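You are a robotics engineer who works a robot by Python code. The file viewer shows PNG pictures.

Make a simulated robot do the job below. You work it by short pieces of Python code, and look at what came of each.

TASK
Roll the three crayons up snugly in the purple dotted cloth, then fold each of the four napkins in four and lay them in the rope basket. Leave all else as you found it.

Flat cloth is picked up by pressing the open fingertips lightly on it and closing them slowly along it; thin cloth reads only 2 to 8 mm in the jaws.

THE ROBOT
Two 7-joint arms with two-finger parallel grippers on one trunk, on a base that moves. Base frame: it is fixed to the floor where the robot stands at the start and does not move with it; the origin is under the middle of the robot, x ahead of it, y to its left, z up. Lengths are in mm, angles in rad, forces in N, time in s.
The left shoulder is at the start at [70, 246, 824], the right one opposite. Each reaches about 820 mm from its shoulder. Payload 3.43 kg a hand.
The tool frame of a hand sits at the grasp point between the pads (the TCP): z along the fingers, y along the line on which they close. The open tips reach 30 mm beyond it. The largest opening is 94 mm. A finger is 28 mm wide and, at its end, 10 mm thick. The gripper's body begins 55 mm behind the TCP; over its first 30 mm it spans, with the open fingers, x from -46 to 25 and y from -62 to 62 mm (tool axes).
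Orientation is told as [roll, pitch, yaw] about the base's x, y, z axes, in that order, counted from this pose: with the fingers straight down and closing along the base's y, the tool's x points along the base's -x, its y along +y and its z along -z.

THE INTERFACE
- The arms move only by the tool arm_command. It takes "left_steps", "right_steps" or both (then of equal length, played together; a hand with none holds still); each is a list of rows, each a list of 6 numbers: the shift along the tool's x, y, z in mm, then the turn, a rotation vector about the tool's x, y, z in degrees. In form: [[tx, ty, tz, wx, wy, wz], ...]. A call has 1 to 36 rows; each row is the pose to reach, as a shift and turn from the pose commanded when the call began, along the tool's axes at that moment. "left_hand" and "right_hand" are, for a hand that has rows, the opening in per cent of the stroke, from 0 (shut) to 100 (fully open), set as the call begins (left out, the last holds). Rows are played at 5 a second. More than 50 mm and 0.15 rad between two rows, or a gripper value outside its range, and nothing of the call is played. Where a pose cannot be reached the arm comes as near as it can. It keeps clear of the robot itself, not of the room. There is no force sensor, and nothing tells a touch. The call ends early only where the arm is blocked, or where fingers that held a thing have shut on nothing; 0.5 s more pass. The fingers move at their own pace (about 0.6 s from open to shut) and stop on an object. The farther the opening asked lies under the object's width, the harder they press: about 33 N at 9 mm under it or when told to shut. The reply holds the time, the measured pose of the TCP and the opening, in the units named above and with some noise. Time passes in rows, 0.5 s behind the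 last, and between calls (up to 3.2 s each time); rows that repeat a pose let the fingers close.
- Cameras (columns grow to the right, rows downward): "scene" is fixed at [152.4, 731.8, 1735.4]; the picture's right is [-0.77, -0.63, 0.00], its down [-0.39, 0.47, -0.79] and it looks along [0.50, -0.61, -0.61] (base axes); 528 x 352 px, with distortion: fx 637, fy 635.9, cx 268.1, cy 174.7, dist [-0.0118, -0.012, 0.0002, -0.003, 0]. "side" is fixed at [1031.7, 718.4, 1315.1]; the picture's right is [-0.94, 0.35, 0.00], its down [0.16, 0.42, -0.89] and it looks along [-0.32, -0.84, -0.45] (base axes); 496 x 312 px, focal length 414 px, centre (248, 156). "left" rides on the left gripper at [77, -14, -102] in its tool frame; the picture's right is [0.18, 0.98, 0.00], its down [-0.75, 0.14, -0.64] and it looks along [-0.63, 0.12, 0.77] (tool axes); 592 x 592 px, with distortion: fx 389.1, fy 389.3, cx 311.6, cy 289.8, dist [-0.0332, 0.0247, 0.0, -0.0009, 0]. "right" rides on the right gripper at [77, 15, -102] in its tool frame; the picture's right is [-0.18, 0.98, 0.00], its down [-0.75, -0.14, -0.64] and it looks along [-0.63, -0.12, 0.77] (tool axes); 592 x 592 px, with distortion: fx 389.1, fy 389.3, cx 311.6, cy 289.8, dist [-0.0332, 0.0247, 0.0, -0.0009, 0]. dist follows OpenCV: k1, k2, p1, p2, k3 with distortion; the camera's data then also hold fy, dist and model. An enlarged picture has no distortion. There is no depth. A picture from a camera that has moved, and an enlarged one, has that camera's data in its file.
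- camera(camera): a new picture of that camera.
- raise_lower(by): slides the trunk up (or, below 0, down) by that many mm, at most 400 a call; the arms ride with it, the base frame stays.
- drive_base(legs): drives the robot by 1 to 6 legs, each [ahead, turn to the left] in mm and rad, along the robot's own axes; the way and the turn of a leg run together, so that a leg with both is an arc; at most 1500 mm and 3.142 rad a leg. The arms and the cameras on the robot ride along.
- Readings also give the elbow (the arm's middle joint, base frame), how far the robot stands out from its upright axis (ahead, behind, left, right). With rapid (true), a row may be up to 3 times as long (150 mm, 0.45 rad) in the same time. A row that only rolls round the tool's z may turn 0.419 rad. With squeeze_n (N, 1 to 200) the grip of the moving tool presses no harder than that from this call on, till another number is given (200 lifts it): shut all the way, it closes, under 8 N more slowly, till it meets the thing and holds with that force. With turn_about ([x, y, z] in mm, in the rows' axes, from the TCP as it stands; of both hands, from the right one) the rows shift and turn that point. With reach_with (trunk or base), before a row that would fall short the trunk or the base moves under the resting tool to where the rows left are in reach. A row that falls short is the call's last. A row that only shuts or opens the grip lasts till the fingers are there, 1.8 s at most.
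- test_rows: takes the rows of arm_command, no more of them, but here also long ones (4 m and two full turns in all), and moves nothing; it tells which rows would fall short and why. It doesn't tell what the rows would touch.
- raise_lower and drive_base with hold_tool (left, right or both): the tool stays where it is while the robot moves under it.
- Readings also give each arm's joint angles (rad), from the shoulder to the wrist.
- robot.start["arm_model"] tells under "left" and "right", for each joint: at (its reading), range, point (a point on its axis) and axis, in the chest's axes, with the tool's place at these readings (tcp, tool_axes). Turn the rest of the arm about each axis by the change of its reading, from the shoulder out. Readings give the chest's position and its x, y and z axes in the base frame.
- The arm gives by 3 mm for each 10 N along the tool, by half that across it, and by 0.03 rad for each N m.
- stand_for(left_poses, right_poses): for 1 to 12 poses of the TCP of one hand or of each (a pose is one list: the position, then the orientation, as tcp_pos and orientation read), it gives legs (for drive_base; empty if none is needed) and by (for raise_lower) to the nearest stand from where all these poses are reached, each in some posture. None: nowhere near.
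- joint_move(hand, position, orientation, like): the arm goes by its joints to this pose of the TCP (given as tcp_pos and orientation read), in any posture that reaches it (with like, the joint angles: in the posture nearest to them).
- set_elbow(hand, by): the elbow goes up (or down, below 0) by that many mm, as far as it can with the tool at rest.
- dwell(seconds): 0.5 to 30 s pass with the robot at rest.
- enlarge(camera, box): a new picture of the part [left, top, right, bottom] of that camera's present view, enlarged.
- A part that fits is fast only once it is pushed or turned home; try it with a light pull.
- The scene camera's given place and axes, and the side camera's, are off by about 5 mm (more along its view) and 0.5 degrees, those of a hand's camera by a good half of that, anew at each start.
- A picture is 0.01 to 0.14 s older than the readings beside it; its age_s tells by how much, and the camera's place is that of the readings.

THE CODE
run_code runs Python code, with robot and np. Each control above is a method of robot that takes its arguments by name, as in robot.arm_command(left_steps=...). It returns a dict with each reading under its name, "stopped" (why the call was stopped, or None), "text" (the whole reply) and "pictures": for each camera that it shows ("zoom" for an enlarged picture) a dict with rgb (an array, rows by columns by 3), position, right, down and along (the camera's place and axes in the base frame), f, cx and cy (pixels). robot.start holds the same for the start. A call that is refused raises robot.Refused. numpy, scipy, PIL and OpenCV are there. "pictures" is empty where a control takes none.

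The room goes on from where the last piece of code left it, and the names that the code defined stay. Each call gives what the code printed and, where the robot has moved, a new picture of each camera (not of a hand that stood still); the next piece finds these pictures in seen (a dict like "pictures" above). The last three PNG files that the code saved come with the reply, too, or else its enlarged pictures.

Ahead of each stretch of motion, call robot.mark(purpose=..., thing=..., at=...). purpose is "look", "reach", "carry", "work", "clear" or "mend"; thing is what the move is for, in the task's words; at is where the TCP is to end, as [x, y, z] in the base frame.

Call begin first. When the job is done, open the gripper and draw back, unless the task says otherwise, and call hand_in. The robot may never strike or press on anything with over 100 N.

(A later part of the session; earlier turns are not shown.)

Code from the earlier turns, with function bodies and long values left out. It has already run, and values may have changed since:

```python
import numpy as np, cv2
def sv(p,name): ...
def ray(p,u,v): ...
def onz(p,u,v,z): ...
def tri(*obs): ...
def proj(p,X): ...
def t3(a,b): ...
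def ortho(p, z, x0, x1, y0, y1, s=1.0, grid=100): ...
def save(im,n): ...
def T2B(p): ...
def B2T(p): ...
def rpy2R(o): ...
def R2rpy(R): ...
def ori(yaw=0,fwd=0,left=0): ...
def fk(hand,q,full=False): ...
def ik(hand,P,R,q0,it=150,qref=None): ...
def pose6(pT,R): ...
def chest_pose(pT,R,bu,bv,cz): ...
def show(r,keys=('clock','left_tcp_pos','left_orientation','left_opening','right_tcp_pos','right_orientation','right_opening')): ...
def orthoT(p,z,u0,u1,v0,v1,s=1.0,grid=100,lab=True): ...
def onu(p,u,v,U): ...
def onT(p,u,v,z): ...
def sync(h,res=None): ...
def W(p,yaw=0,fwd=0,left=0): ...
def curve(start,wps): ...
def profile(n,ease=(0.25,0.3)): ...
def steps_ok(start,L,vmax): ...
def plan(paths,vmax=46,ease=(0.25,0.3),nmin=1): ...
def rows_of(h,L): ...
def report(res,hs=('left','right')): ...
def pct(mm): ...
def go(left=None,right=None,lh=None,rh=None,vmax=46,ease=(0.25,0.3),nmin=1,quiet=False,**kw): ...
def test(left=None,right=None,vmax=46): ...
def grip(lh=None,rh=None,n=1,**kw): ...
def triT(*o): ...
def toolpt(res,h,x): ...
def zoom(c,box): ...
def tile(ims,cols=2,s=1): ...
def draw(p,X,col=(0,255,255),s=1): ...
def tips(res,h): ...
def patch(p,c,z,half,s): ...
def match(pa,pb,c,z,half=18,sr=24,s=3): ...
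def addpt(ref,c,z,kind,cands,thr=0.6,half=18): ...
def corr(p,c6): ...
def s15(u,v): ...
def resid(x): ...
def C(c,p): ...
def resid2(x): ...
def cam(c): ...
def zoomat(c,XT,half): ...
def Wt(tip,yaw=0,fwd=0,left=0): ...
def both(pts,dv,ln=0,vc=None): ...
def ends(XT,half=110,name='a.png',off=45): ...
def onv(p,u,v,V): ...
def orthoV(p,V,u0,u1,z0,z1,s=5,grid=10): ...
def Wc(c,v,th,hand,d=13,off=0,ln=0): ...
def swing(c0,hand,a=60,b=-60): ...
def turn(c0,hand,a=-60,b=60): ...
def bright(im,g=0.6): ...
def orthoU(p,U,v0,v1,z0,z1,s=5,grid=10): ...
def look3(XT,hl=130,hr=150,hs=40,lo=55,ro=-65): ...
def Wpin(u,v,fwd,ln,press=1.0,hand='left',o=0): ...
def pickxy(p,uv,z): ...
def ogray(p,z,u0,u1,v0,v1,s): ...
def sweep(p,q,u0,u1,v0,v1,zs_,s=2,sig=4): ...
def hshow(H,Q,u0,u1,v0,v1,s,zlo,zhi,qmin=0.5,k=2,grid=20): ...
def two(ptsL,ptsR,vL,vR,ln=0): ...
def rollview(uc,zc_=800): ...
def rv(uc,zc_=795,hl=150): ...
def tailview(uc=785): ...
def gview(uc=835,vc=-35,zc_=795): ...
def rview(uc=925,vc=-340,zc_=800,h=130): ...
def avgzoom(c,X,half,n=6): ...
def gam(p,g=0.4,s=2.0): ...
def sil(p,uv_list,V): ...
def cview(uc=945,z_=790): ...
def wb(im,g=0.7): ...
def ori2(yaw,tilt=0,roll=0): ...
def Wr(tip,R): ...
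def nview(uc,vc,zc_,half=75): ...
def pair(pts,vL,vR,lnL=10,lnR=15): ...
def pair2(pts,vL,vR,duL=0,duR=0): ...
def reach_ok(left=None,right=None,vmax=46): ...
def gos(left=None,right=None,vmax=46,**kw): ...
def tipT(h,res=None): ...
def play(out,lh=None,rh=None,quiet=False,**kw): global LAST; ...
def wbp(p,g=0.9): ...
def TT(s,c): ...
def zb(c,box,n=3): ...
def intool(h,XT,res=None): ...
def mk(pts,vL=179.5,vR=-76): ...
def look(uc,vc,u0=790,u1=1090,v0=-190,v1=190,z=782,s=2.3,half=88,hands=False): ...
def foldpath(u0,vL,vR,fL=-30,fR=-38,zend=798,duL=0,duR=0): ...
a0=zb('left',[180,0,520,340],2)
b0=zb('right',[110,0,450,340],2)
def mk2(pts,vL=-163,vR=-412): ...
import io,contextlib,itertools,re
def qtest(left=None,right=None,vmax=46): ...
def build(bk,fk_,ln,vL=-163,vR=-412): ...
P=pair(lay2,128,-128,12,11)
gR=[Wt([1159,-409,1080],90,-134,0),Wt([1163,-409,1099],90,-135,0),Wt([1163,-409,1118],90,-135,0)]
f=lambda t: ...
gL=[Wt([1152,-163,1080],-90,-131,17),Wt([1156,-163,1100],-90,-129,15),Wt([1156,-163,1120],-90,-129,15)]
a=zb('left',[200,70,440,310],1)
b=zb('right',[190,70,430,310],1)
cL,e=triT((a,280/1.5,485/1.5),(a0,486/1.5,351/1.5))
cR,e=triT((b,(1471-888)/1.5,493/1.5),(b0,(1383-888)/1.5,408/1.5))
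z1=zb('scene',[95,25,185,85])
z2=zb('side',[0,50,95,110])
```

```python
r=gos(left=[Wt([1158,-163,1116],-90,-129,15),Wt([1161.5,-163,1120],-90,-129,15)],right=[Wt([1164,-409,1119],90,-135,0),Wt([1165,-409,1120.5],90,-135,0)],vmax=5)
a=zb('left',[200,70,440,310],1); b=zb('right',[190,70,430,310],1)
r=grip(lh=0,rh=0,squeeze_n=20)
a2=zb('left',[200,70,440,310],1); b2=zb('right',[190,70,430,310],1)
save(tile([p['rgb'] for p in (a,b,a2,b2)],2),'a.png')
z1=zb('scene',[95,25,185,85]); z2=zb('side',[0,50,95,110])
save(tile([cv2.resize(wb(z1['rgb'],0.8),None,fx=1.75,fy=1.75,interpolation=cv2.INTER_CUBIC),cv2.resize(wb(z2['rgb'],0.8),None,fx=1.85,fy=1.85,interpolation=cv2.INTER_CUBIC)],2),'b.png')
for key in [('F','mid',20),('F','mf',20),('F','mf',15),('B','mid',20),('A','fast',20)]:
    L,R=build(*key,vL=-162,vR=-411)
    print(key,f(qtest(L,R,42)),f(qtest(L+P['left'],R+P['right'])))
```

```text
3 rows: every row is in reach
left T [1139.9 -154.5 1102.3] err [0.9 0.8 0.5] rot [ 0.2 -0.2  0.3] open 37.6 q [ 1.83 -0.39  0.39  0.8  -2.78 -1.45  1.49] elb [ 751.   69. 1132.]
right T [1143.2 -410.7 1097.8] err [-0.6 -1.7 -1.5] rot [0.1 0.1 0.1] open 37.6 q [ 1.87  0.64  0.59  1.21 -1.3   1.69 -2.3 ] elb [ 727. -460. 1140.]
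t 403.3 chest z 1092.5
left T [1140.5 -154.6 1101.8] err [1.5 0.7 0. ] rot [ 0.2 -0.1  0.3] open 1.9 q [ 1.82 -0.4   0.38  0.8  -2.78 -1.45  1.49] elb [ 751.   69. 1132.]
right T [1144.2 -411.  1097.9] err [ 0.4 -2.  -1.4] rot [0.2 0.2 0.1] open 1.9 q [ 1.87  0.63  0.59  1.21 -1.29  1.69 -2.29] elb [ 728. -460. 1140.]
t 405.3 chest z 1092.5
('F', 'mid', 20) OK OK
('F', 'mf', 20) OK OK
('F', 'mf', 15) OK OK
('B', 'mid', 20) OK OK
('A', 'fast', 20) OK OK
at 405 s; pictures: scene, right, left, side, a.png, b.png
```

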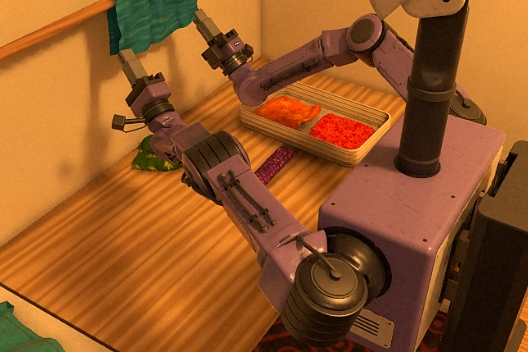

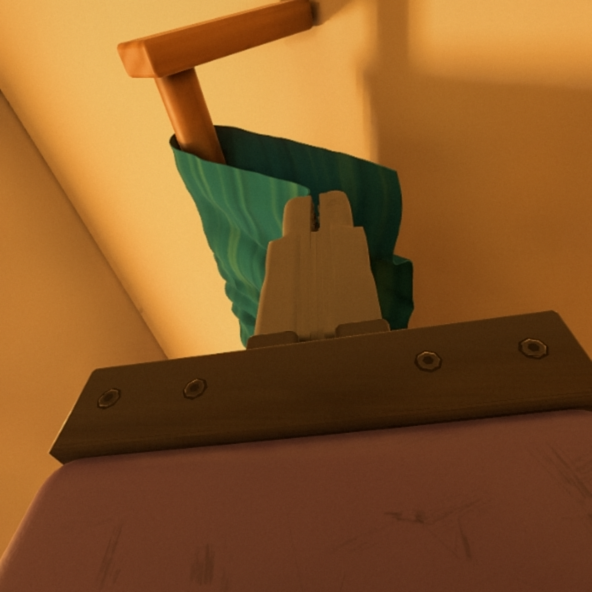

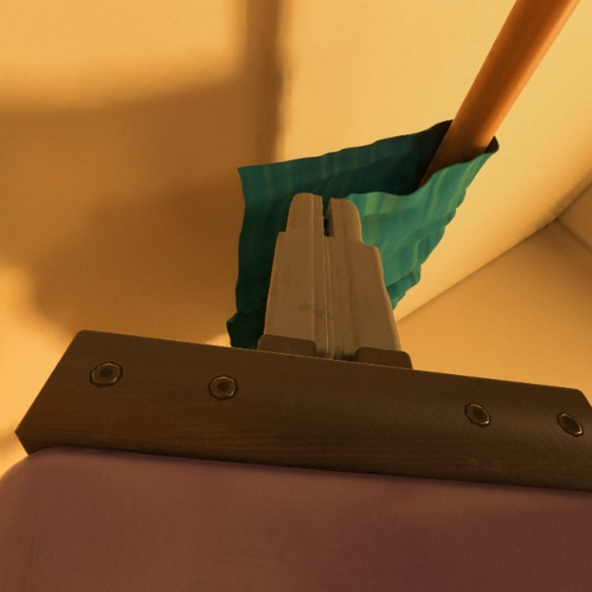

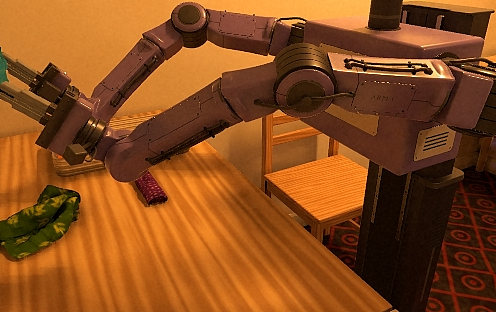

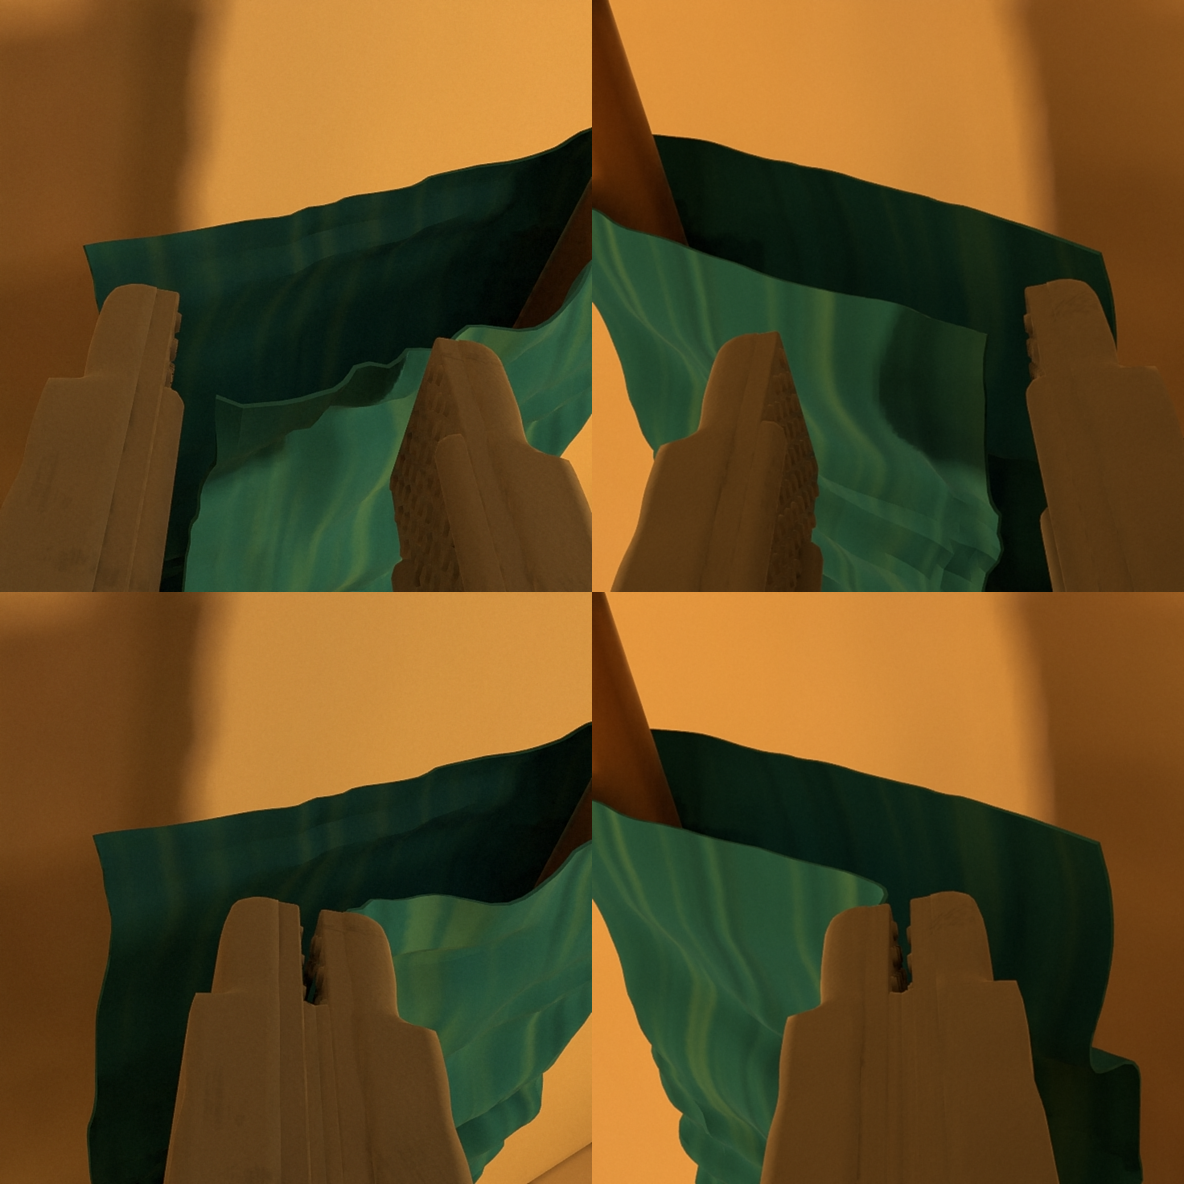

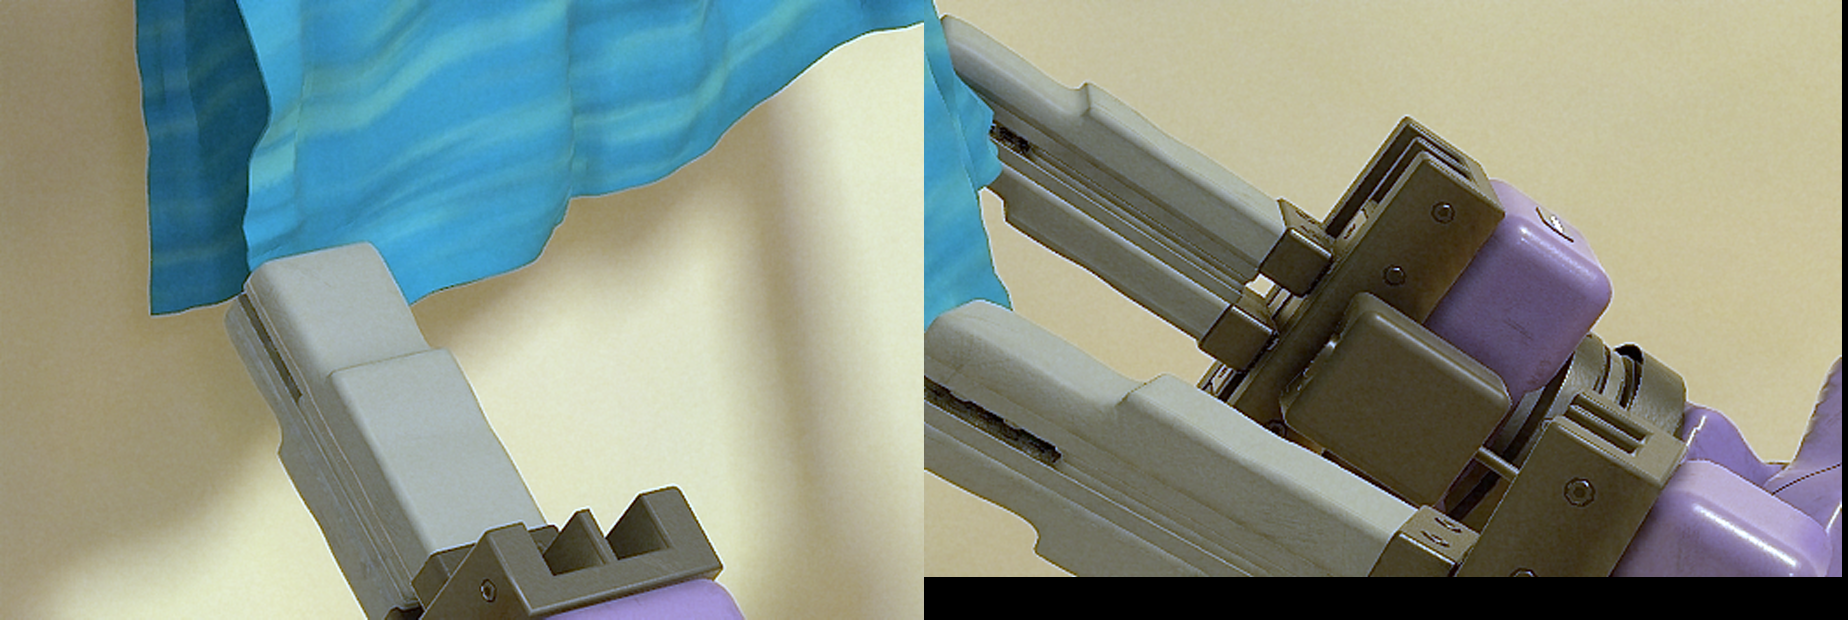

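```python
L,R=build('F','mf',18,vL=-162,vR=-411)
R[-1]=Wt([872,-126,1108],90,-17,-10); R[-2]=Wt([890,-184,1110],90,-17,-11)
L[-1]=Wt([872,128,1108],-90,-17,17)
robot.mark(purpose='carry',thing='teal napkin',at=list(map(float,R[-1][0])))
r=gos(L,R,vmax=42)
zs=cam('side'); zc=cam('scene'); pl=cam('left'); pr=cam('right')
save(tile([cv2.resize(wb(zs['rgb'],0.8),None,fx=1.85,fy=1.85,interpolation=cv2.INTER_CUBIC),cv2.resize(wb(zc['rgb'],0.8),None,fx=1.75,fy=1.75,interpolation=cv2.INTER_CUBIC)],2),'a.png')
save(tile([orthoU(zs,876,-190,190,790,1160,2.2,25),orthoU(zc,876,-190,190,790,1160,2.2,25)],2),'b.png')
```

```text
32 rows: every row is in reach
left T [ 862.6  136.7 1135.2] err [-1.  -0.1 -0.2] rot [ 0.  -0.1  0.2] open 1.9 q [ 2.7   1.02  0.97  2.01 -0.5  -1.56 -0.28] elb [ 578.  426. 1239.]
right T [ 864.6 -132.5 1135.9] err [ 1.2 -1.3 -0.4] rot [0.2 0.4 0.2] open 1.9 q [ 2.72  0.56  0.97  1.89 -0.41 -1.39 -0.19] elb [ 609. -435. 1320.]
t 412.2 chest z 1091.3
at 413 s; pictures: scene, right, left, side, a.png, b.png
```

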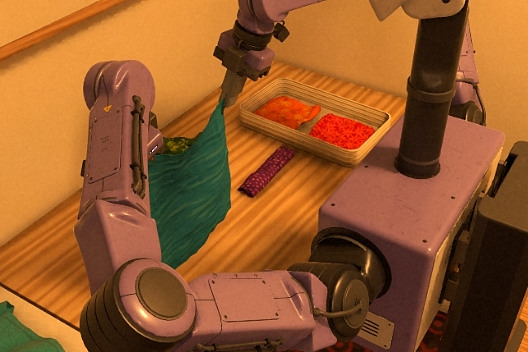

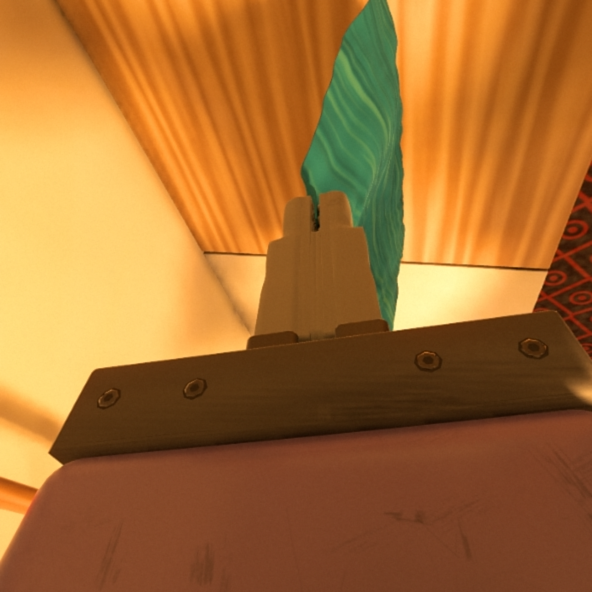

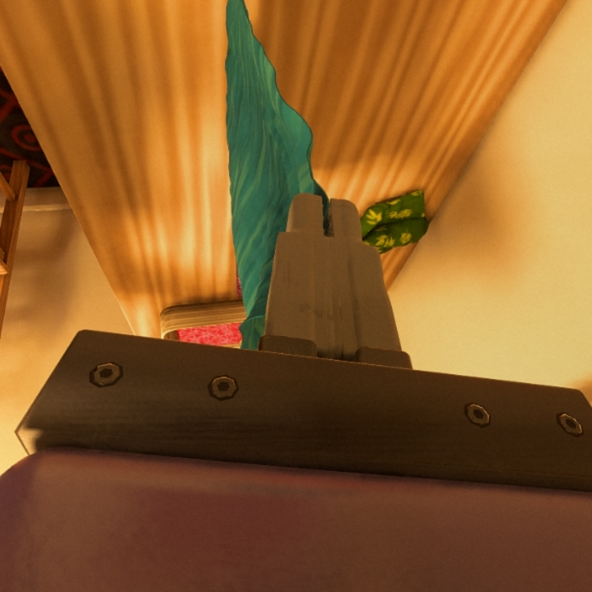

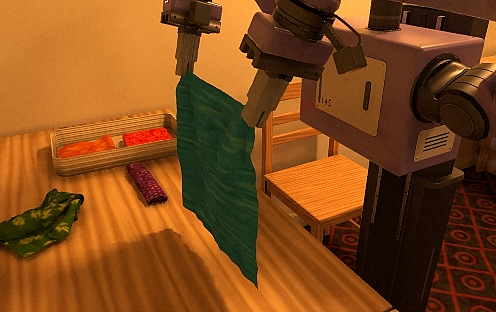

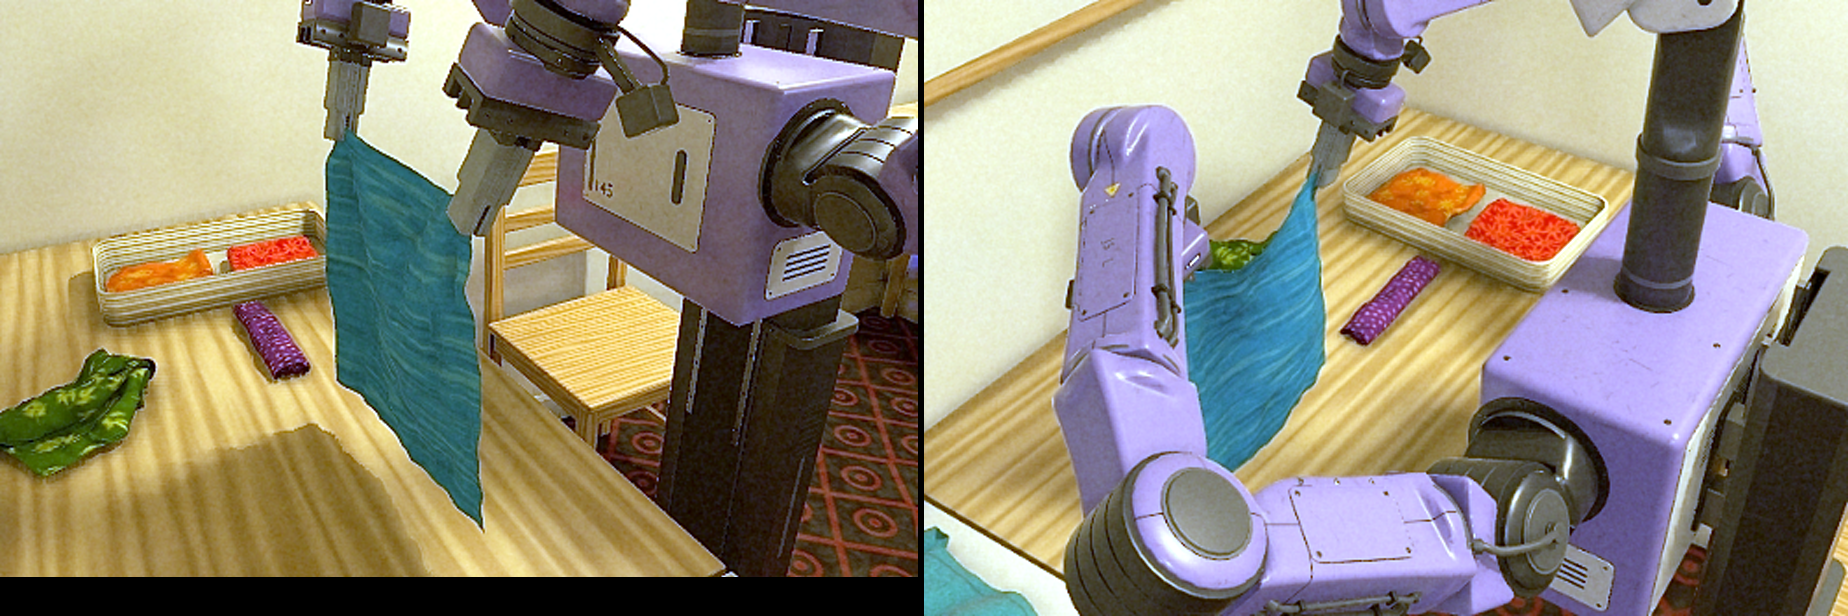

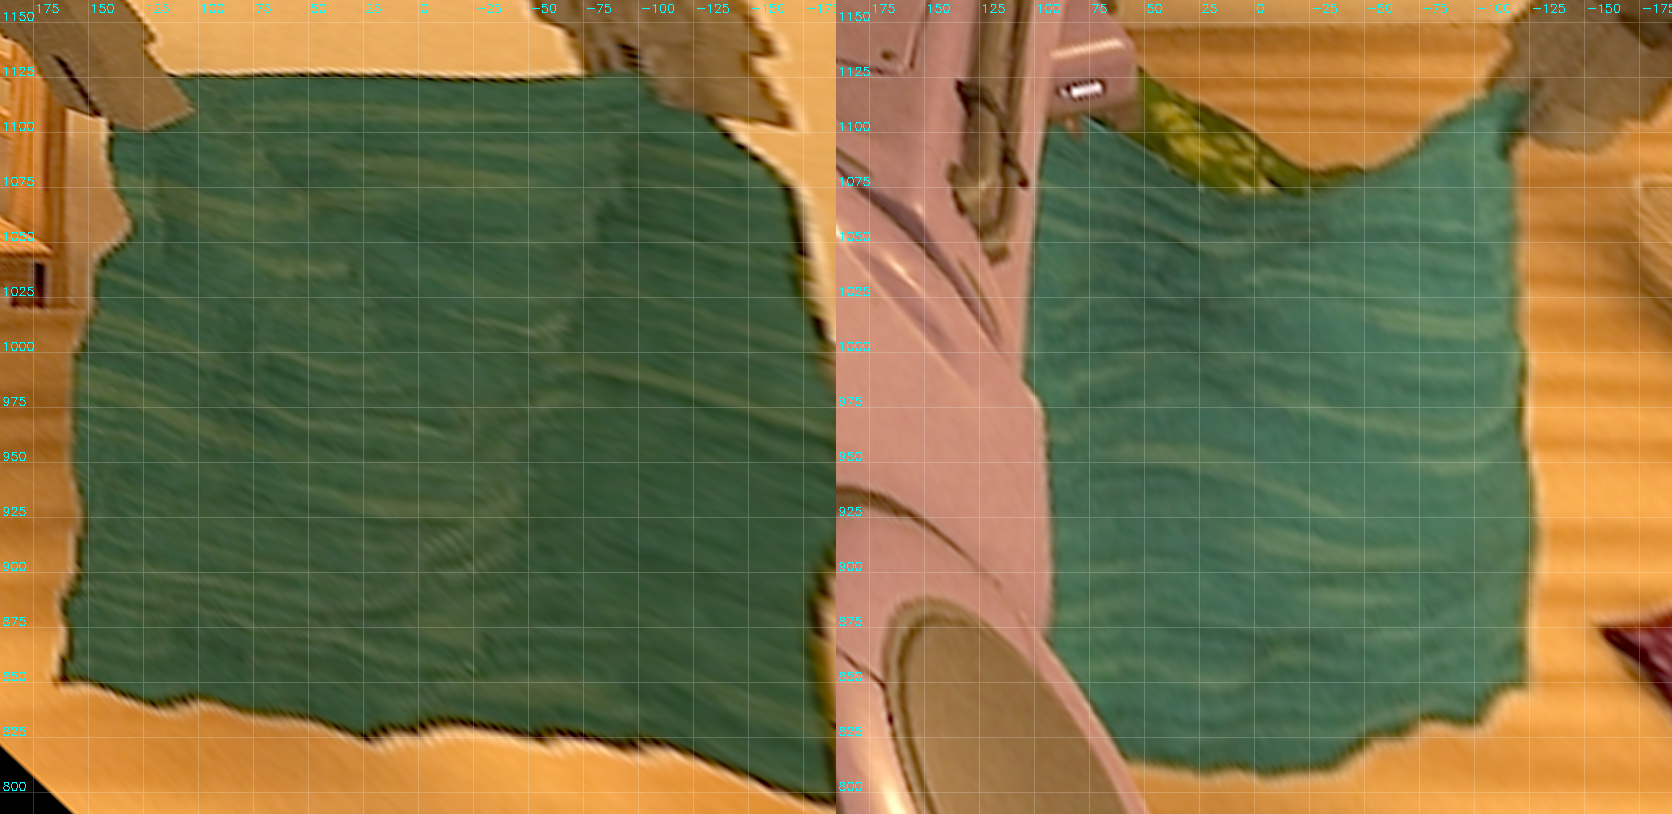

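```python
P=pair([(855,1088,-15),(838,1068,-11),(882,1034,-7),(962,979,-5),(1034,919,-9),(1070,880,-13)],131,-130,16,7)
robot.mark(purpose='work',thing='teal napkin',at=list(map(float,P['right'][-1][0])))
r=gos(**P,vmax=30,ease=(0.2,0.25))
zs,zc,pl,pr=look(940,0,hands=True)
```

```text
17 rows: every row is in reach
left T [1062.9  140.3  908.3] err [-0.6  1.1  0.2] rot [ 0.2 -0.   0.3] open 1.9 q [ 1.94  0.61  0.96  1.31 -0.71 -1.13 -0.81] elb [ 730.  338. 1167.]
right T [1063.5 -134.1  907.9] err [ 0.2 -0.5 -1.1] rot [ 0.3 -0.  -0. ] open 1.9 q [ 1.99  0.22  0.84  1.18 -0.66 -1.12 -0.57] elb [ 758. -343. 1192.]
t 416.9 chest z 1091.9
at 417 s; pictures: scene, right, left, side, b.png, a.png
```

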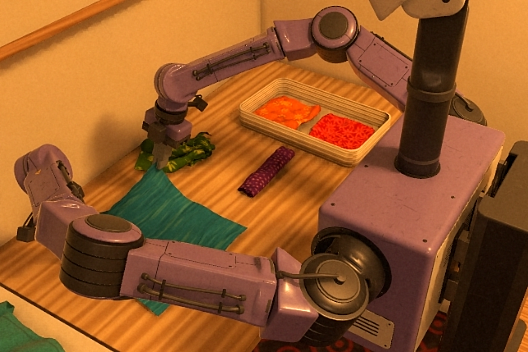

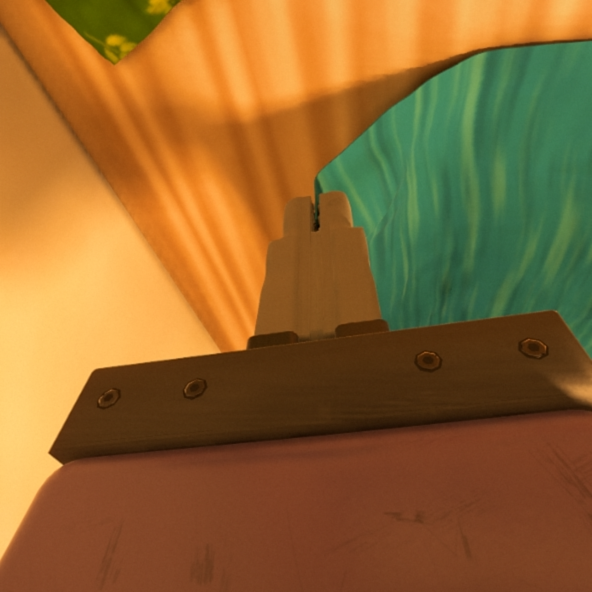

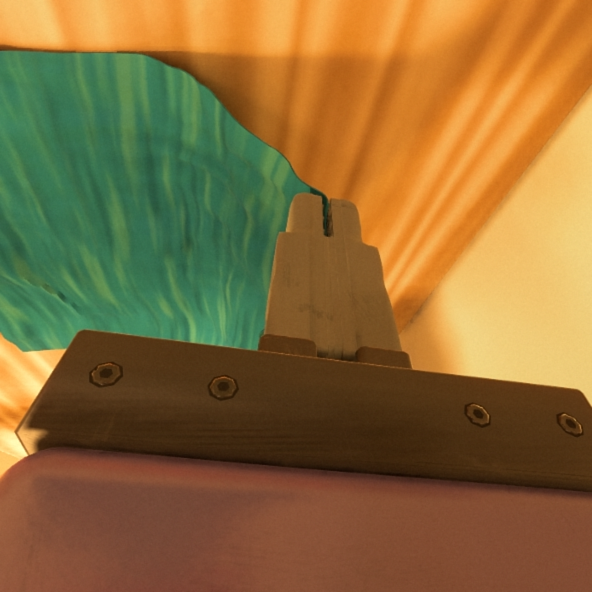

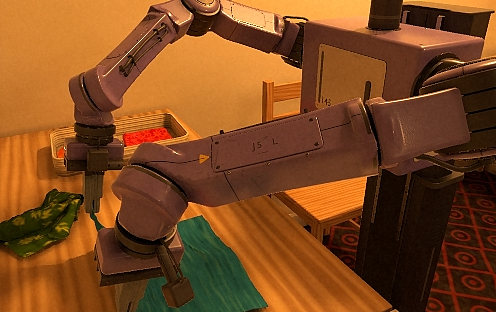

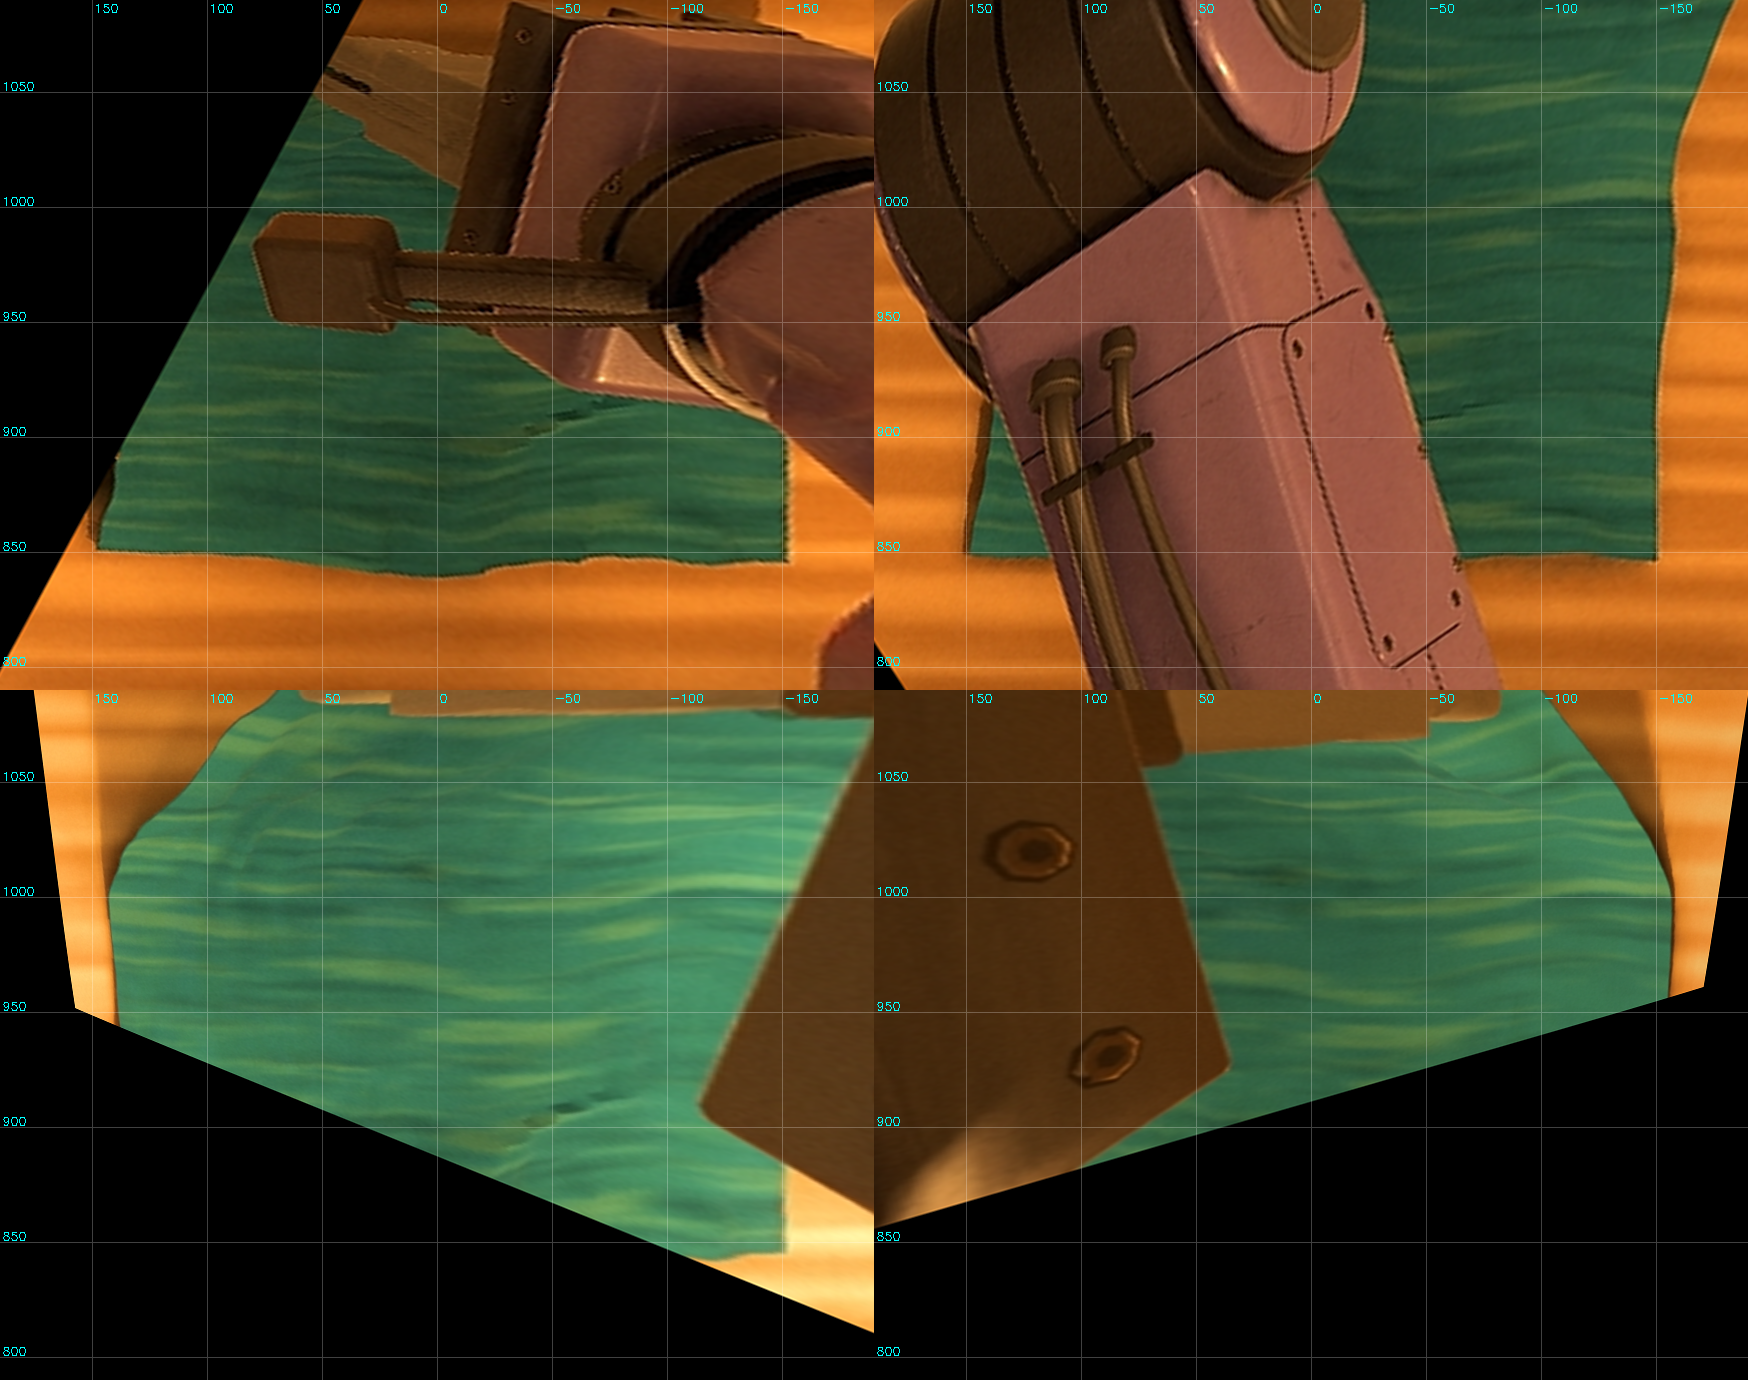

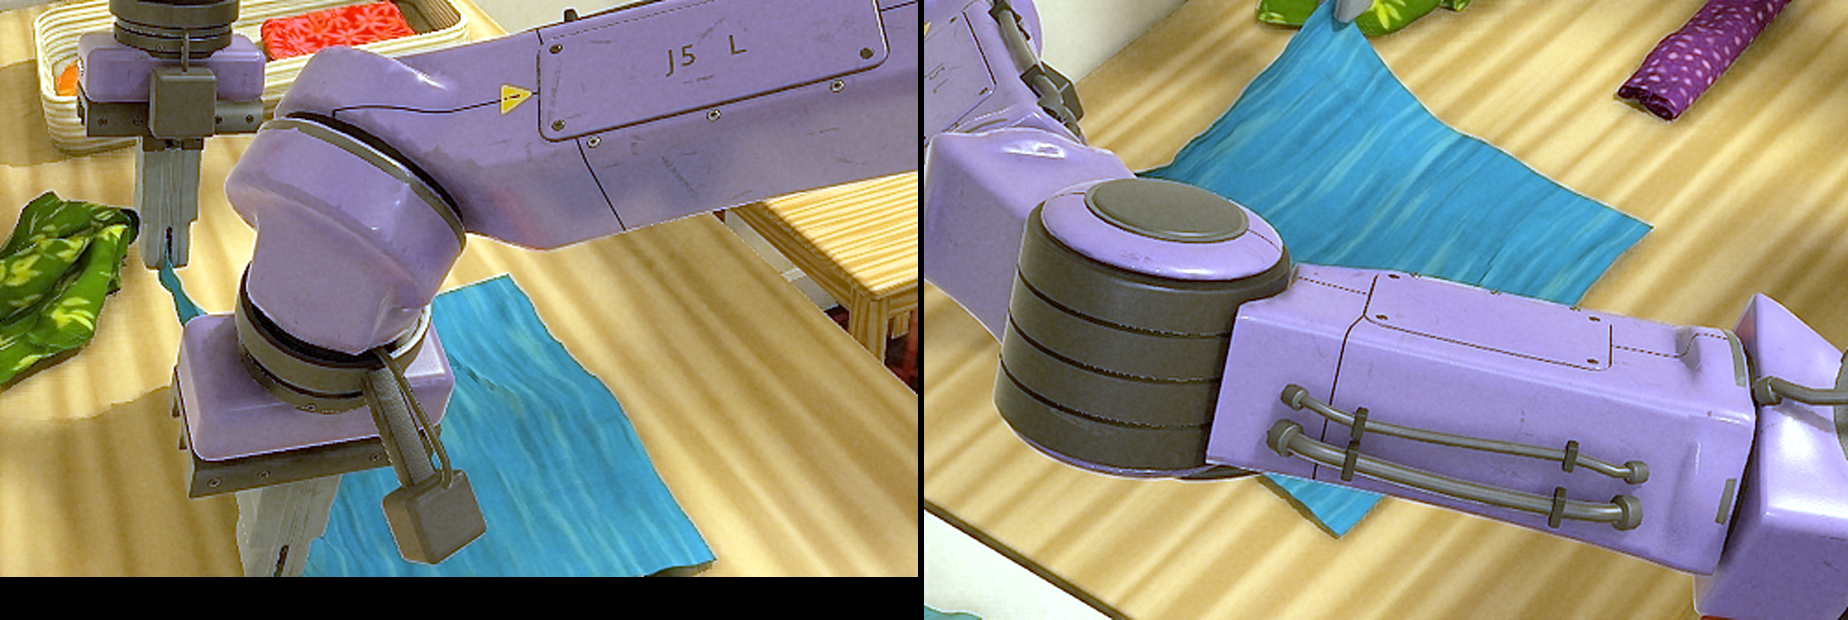

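```python
def foldpath(u0,vL,vR,fL=-30,fR=-38,zend=798,duL=0,duR=0,lnL=8,lnR=11,f0=-11):
    pts=[(u0+188,895,0.2),(u0+128,893,0.5),(u0+68,858,0.85),(u0+33,821,1),(u0+16,zend,1)]
    L=[Wt([u+duL*k,vL,z],-90,f0+(fL-f0)*k,lnL) for u,z,k in pts]; R=[Wt([u+duR*k,vR,z],90,f0+(fR-f0)*k,-lnR) for u,z,k in pts]
    return L,R
for fL in (-38,-34,-30):
    L,R=foldpath(847,131,-133,fL,duL=12,duR=0,lnL=15,lnR=6,f0=-13)
    if reach_ok(L,R,28): break
print(fL)
robot.mark(purpose='work',thing='teal napkin',at=list(map(float,R[-1][0])))
r=gos(L,R,vmax=28,ease=(0.2,0.35))
zs,zc,pl,pr=look(900,0,790,1020,hands=True,half=80)
```

```text
13 rows: every row is in reach
-38
13 rows: every row is in reach
left T [857.3 139.2 821.4] err [0.1 0.4 0.6] rot [-0.   0.1  0.2] open 1.9 q [ 2.02  1.19  0.63  2.4  -2.4  -0.85  0.26] elb [ 612.  453. 1124.]
right T [ 844.7 -136.5  821.1] err [ 0.1 -0.3 -0.4] rot [ 0.2  0.3 -0.2] open 1.9 q [ 2.27  0.16  0.58  2.32 -2.21 -0.95  1.2 ] elb [ 726. -331. 1257.]
t 420.4 chest z 1091.2
at 420 s; pictures: scene, right, left, side, b.png, a.png
```

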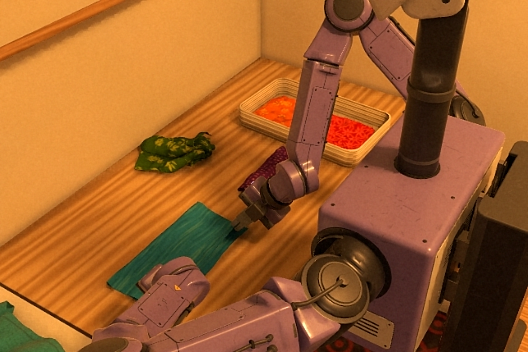

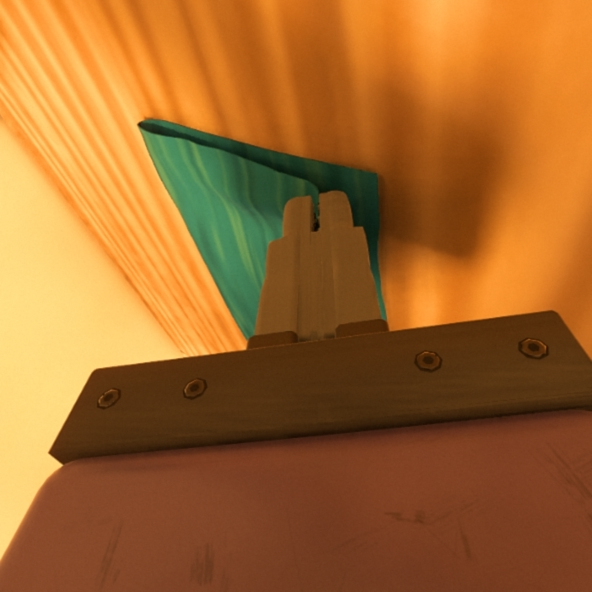

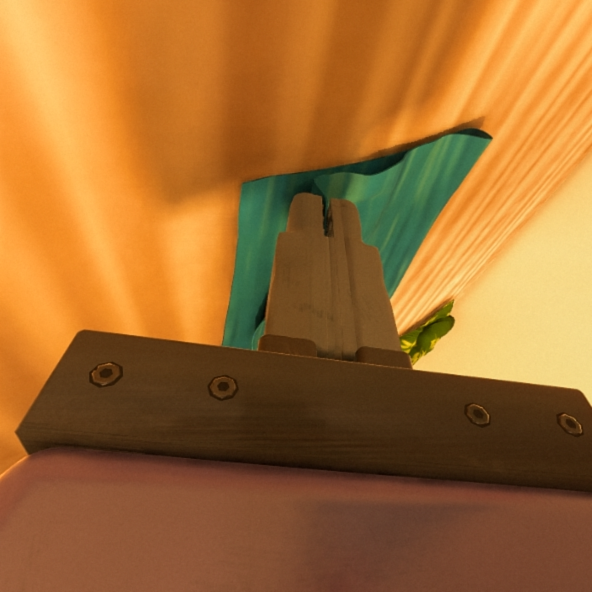

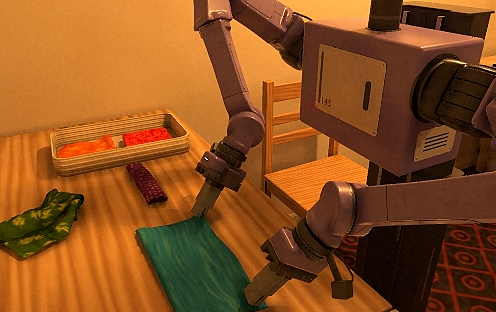

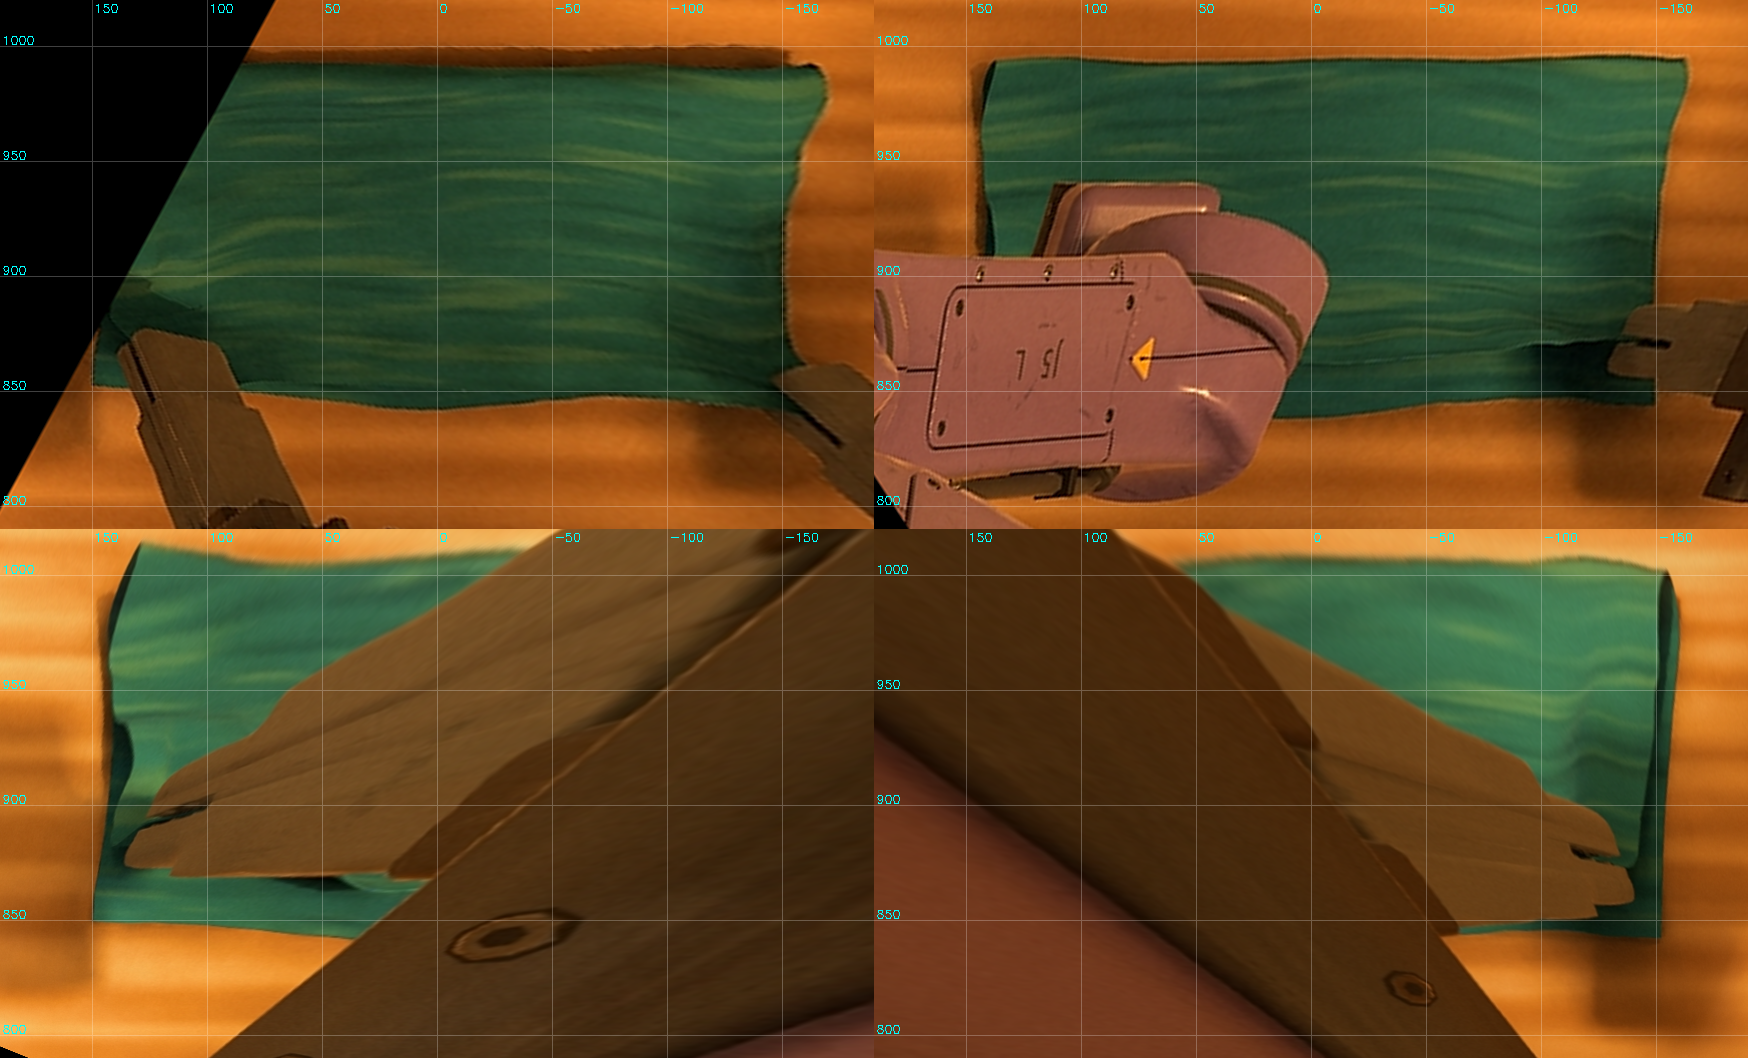

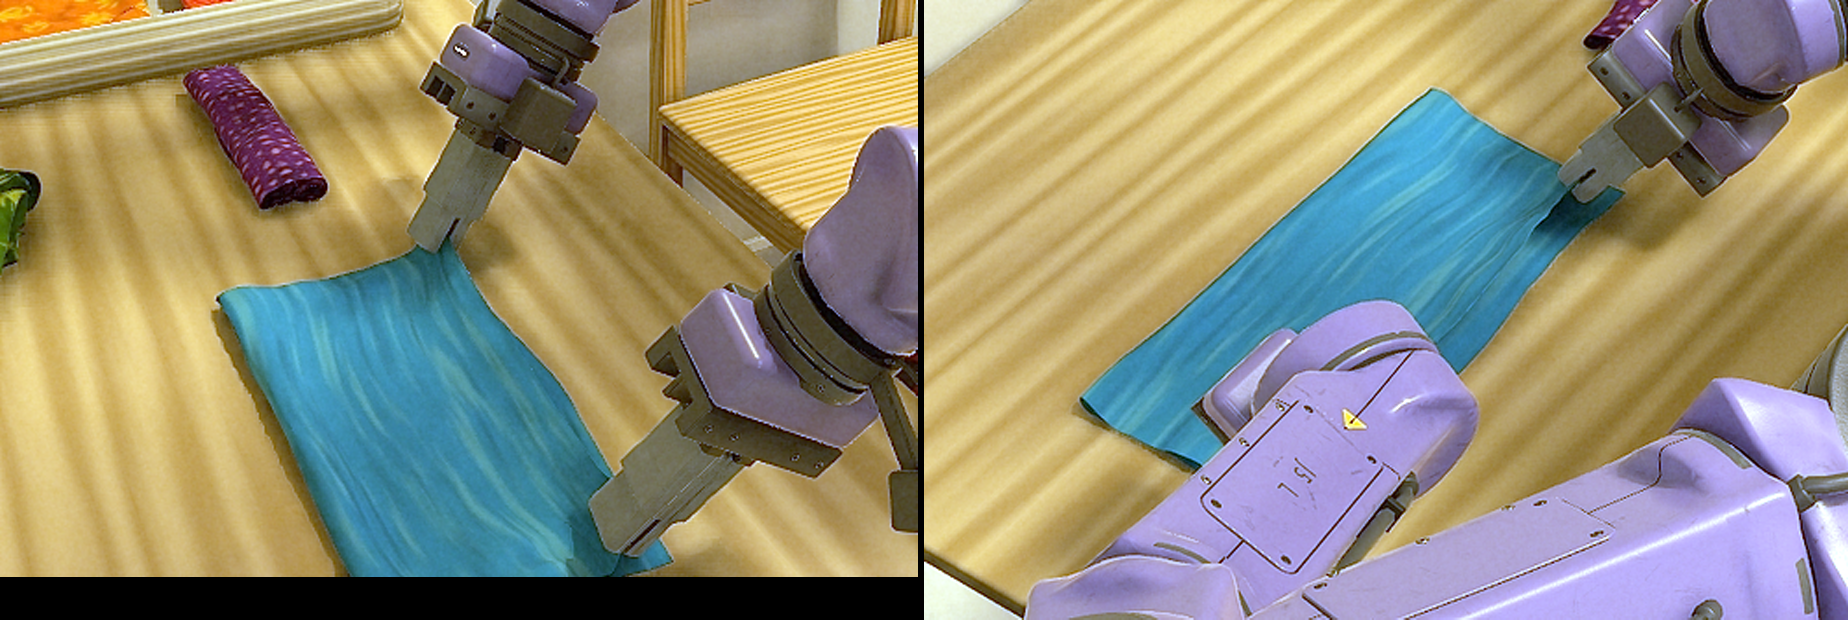

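```python
robot.mark(purpose='clear',thing='teal napkin',at=list(map(float,Wt([845,-135,820],90,-34,-6)[0])))
L=[Wt([862,135,812],-90,-33,15),Wt([853,148,840],-90,-25,13),Wt([865,188,890],-90,-16,7),Wt([895,215,945],-90,-18,0)]
R=[Wt([851,-135,812],90,-36,-6),Wt([843,-132,838],86,-28,-6),Wt([875,-78,872],45,-12,-3),Wt([918,-4,850],3,0,0)]
print(reach_ok(L,R))
r=grip(lh=14,rh=14,quiet=True)
r=gos(L,R,ease=(0.35,0.25))
zs,zc,pl,pr=look(915,0,800,1030,hands=True,half=80,z=783)
```

```text
16 rows: every row is in reach
True
16 rows: every row is in reach
left T [885.5 215.3 974.4] err [-0.2  0.3  0.9] rot [ 0.  -0.2  0.2] open 13.7 q [ 2.62  1.1   0.62  2.18 -1.07 -1.39 -0.26] elb [ 583.  441. 1208.]
right T [918.7  -5.  879.8] err [ 0.7 -1.  -0.2] rot [ 0.1  0.2 -0.2] open 13.7 q [ 2.18 -0.18  0.71  1.36 -0.26 -1.15  1.19] elb [ 731. -229. 1235.]
t 424.9 chest z 1092.3
at 425 s; pictures: scene, right, left, side, b.png, a.png
```

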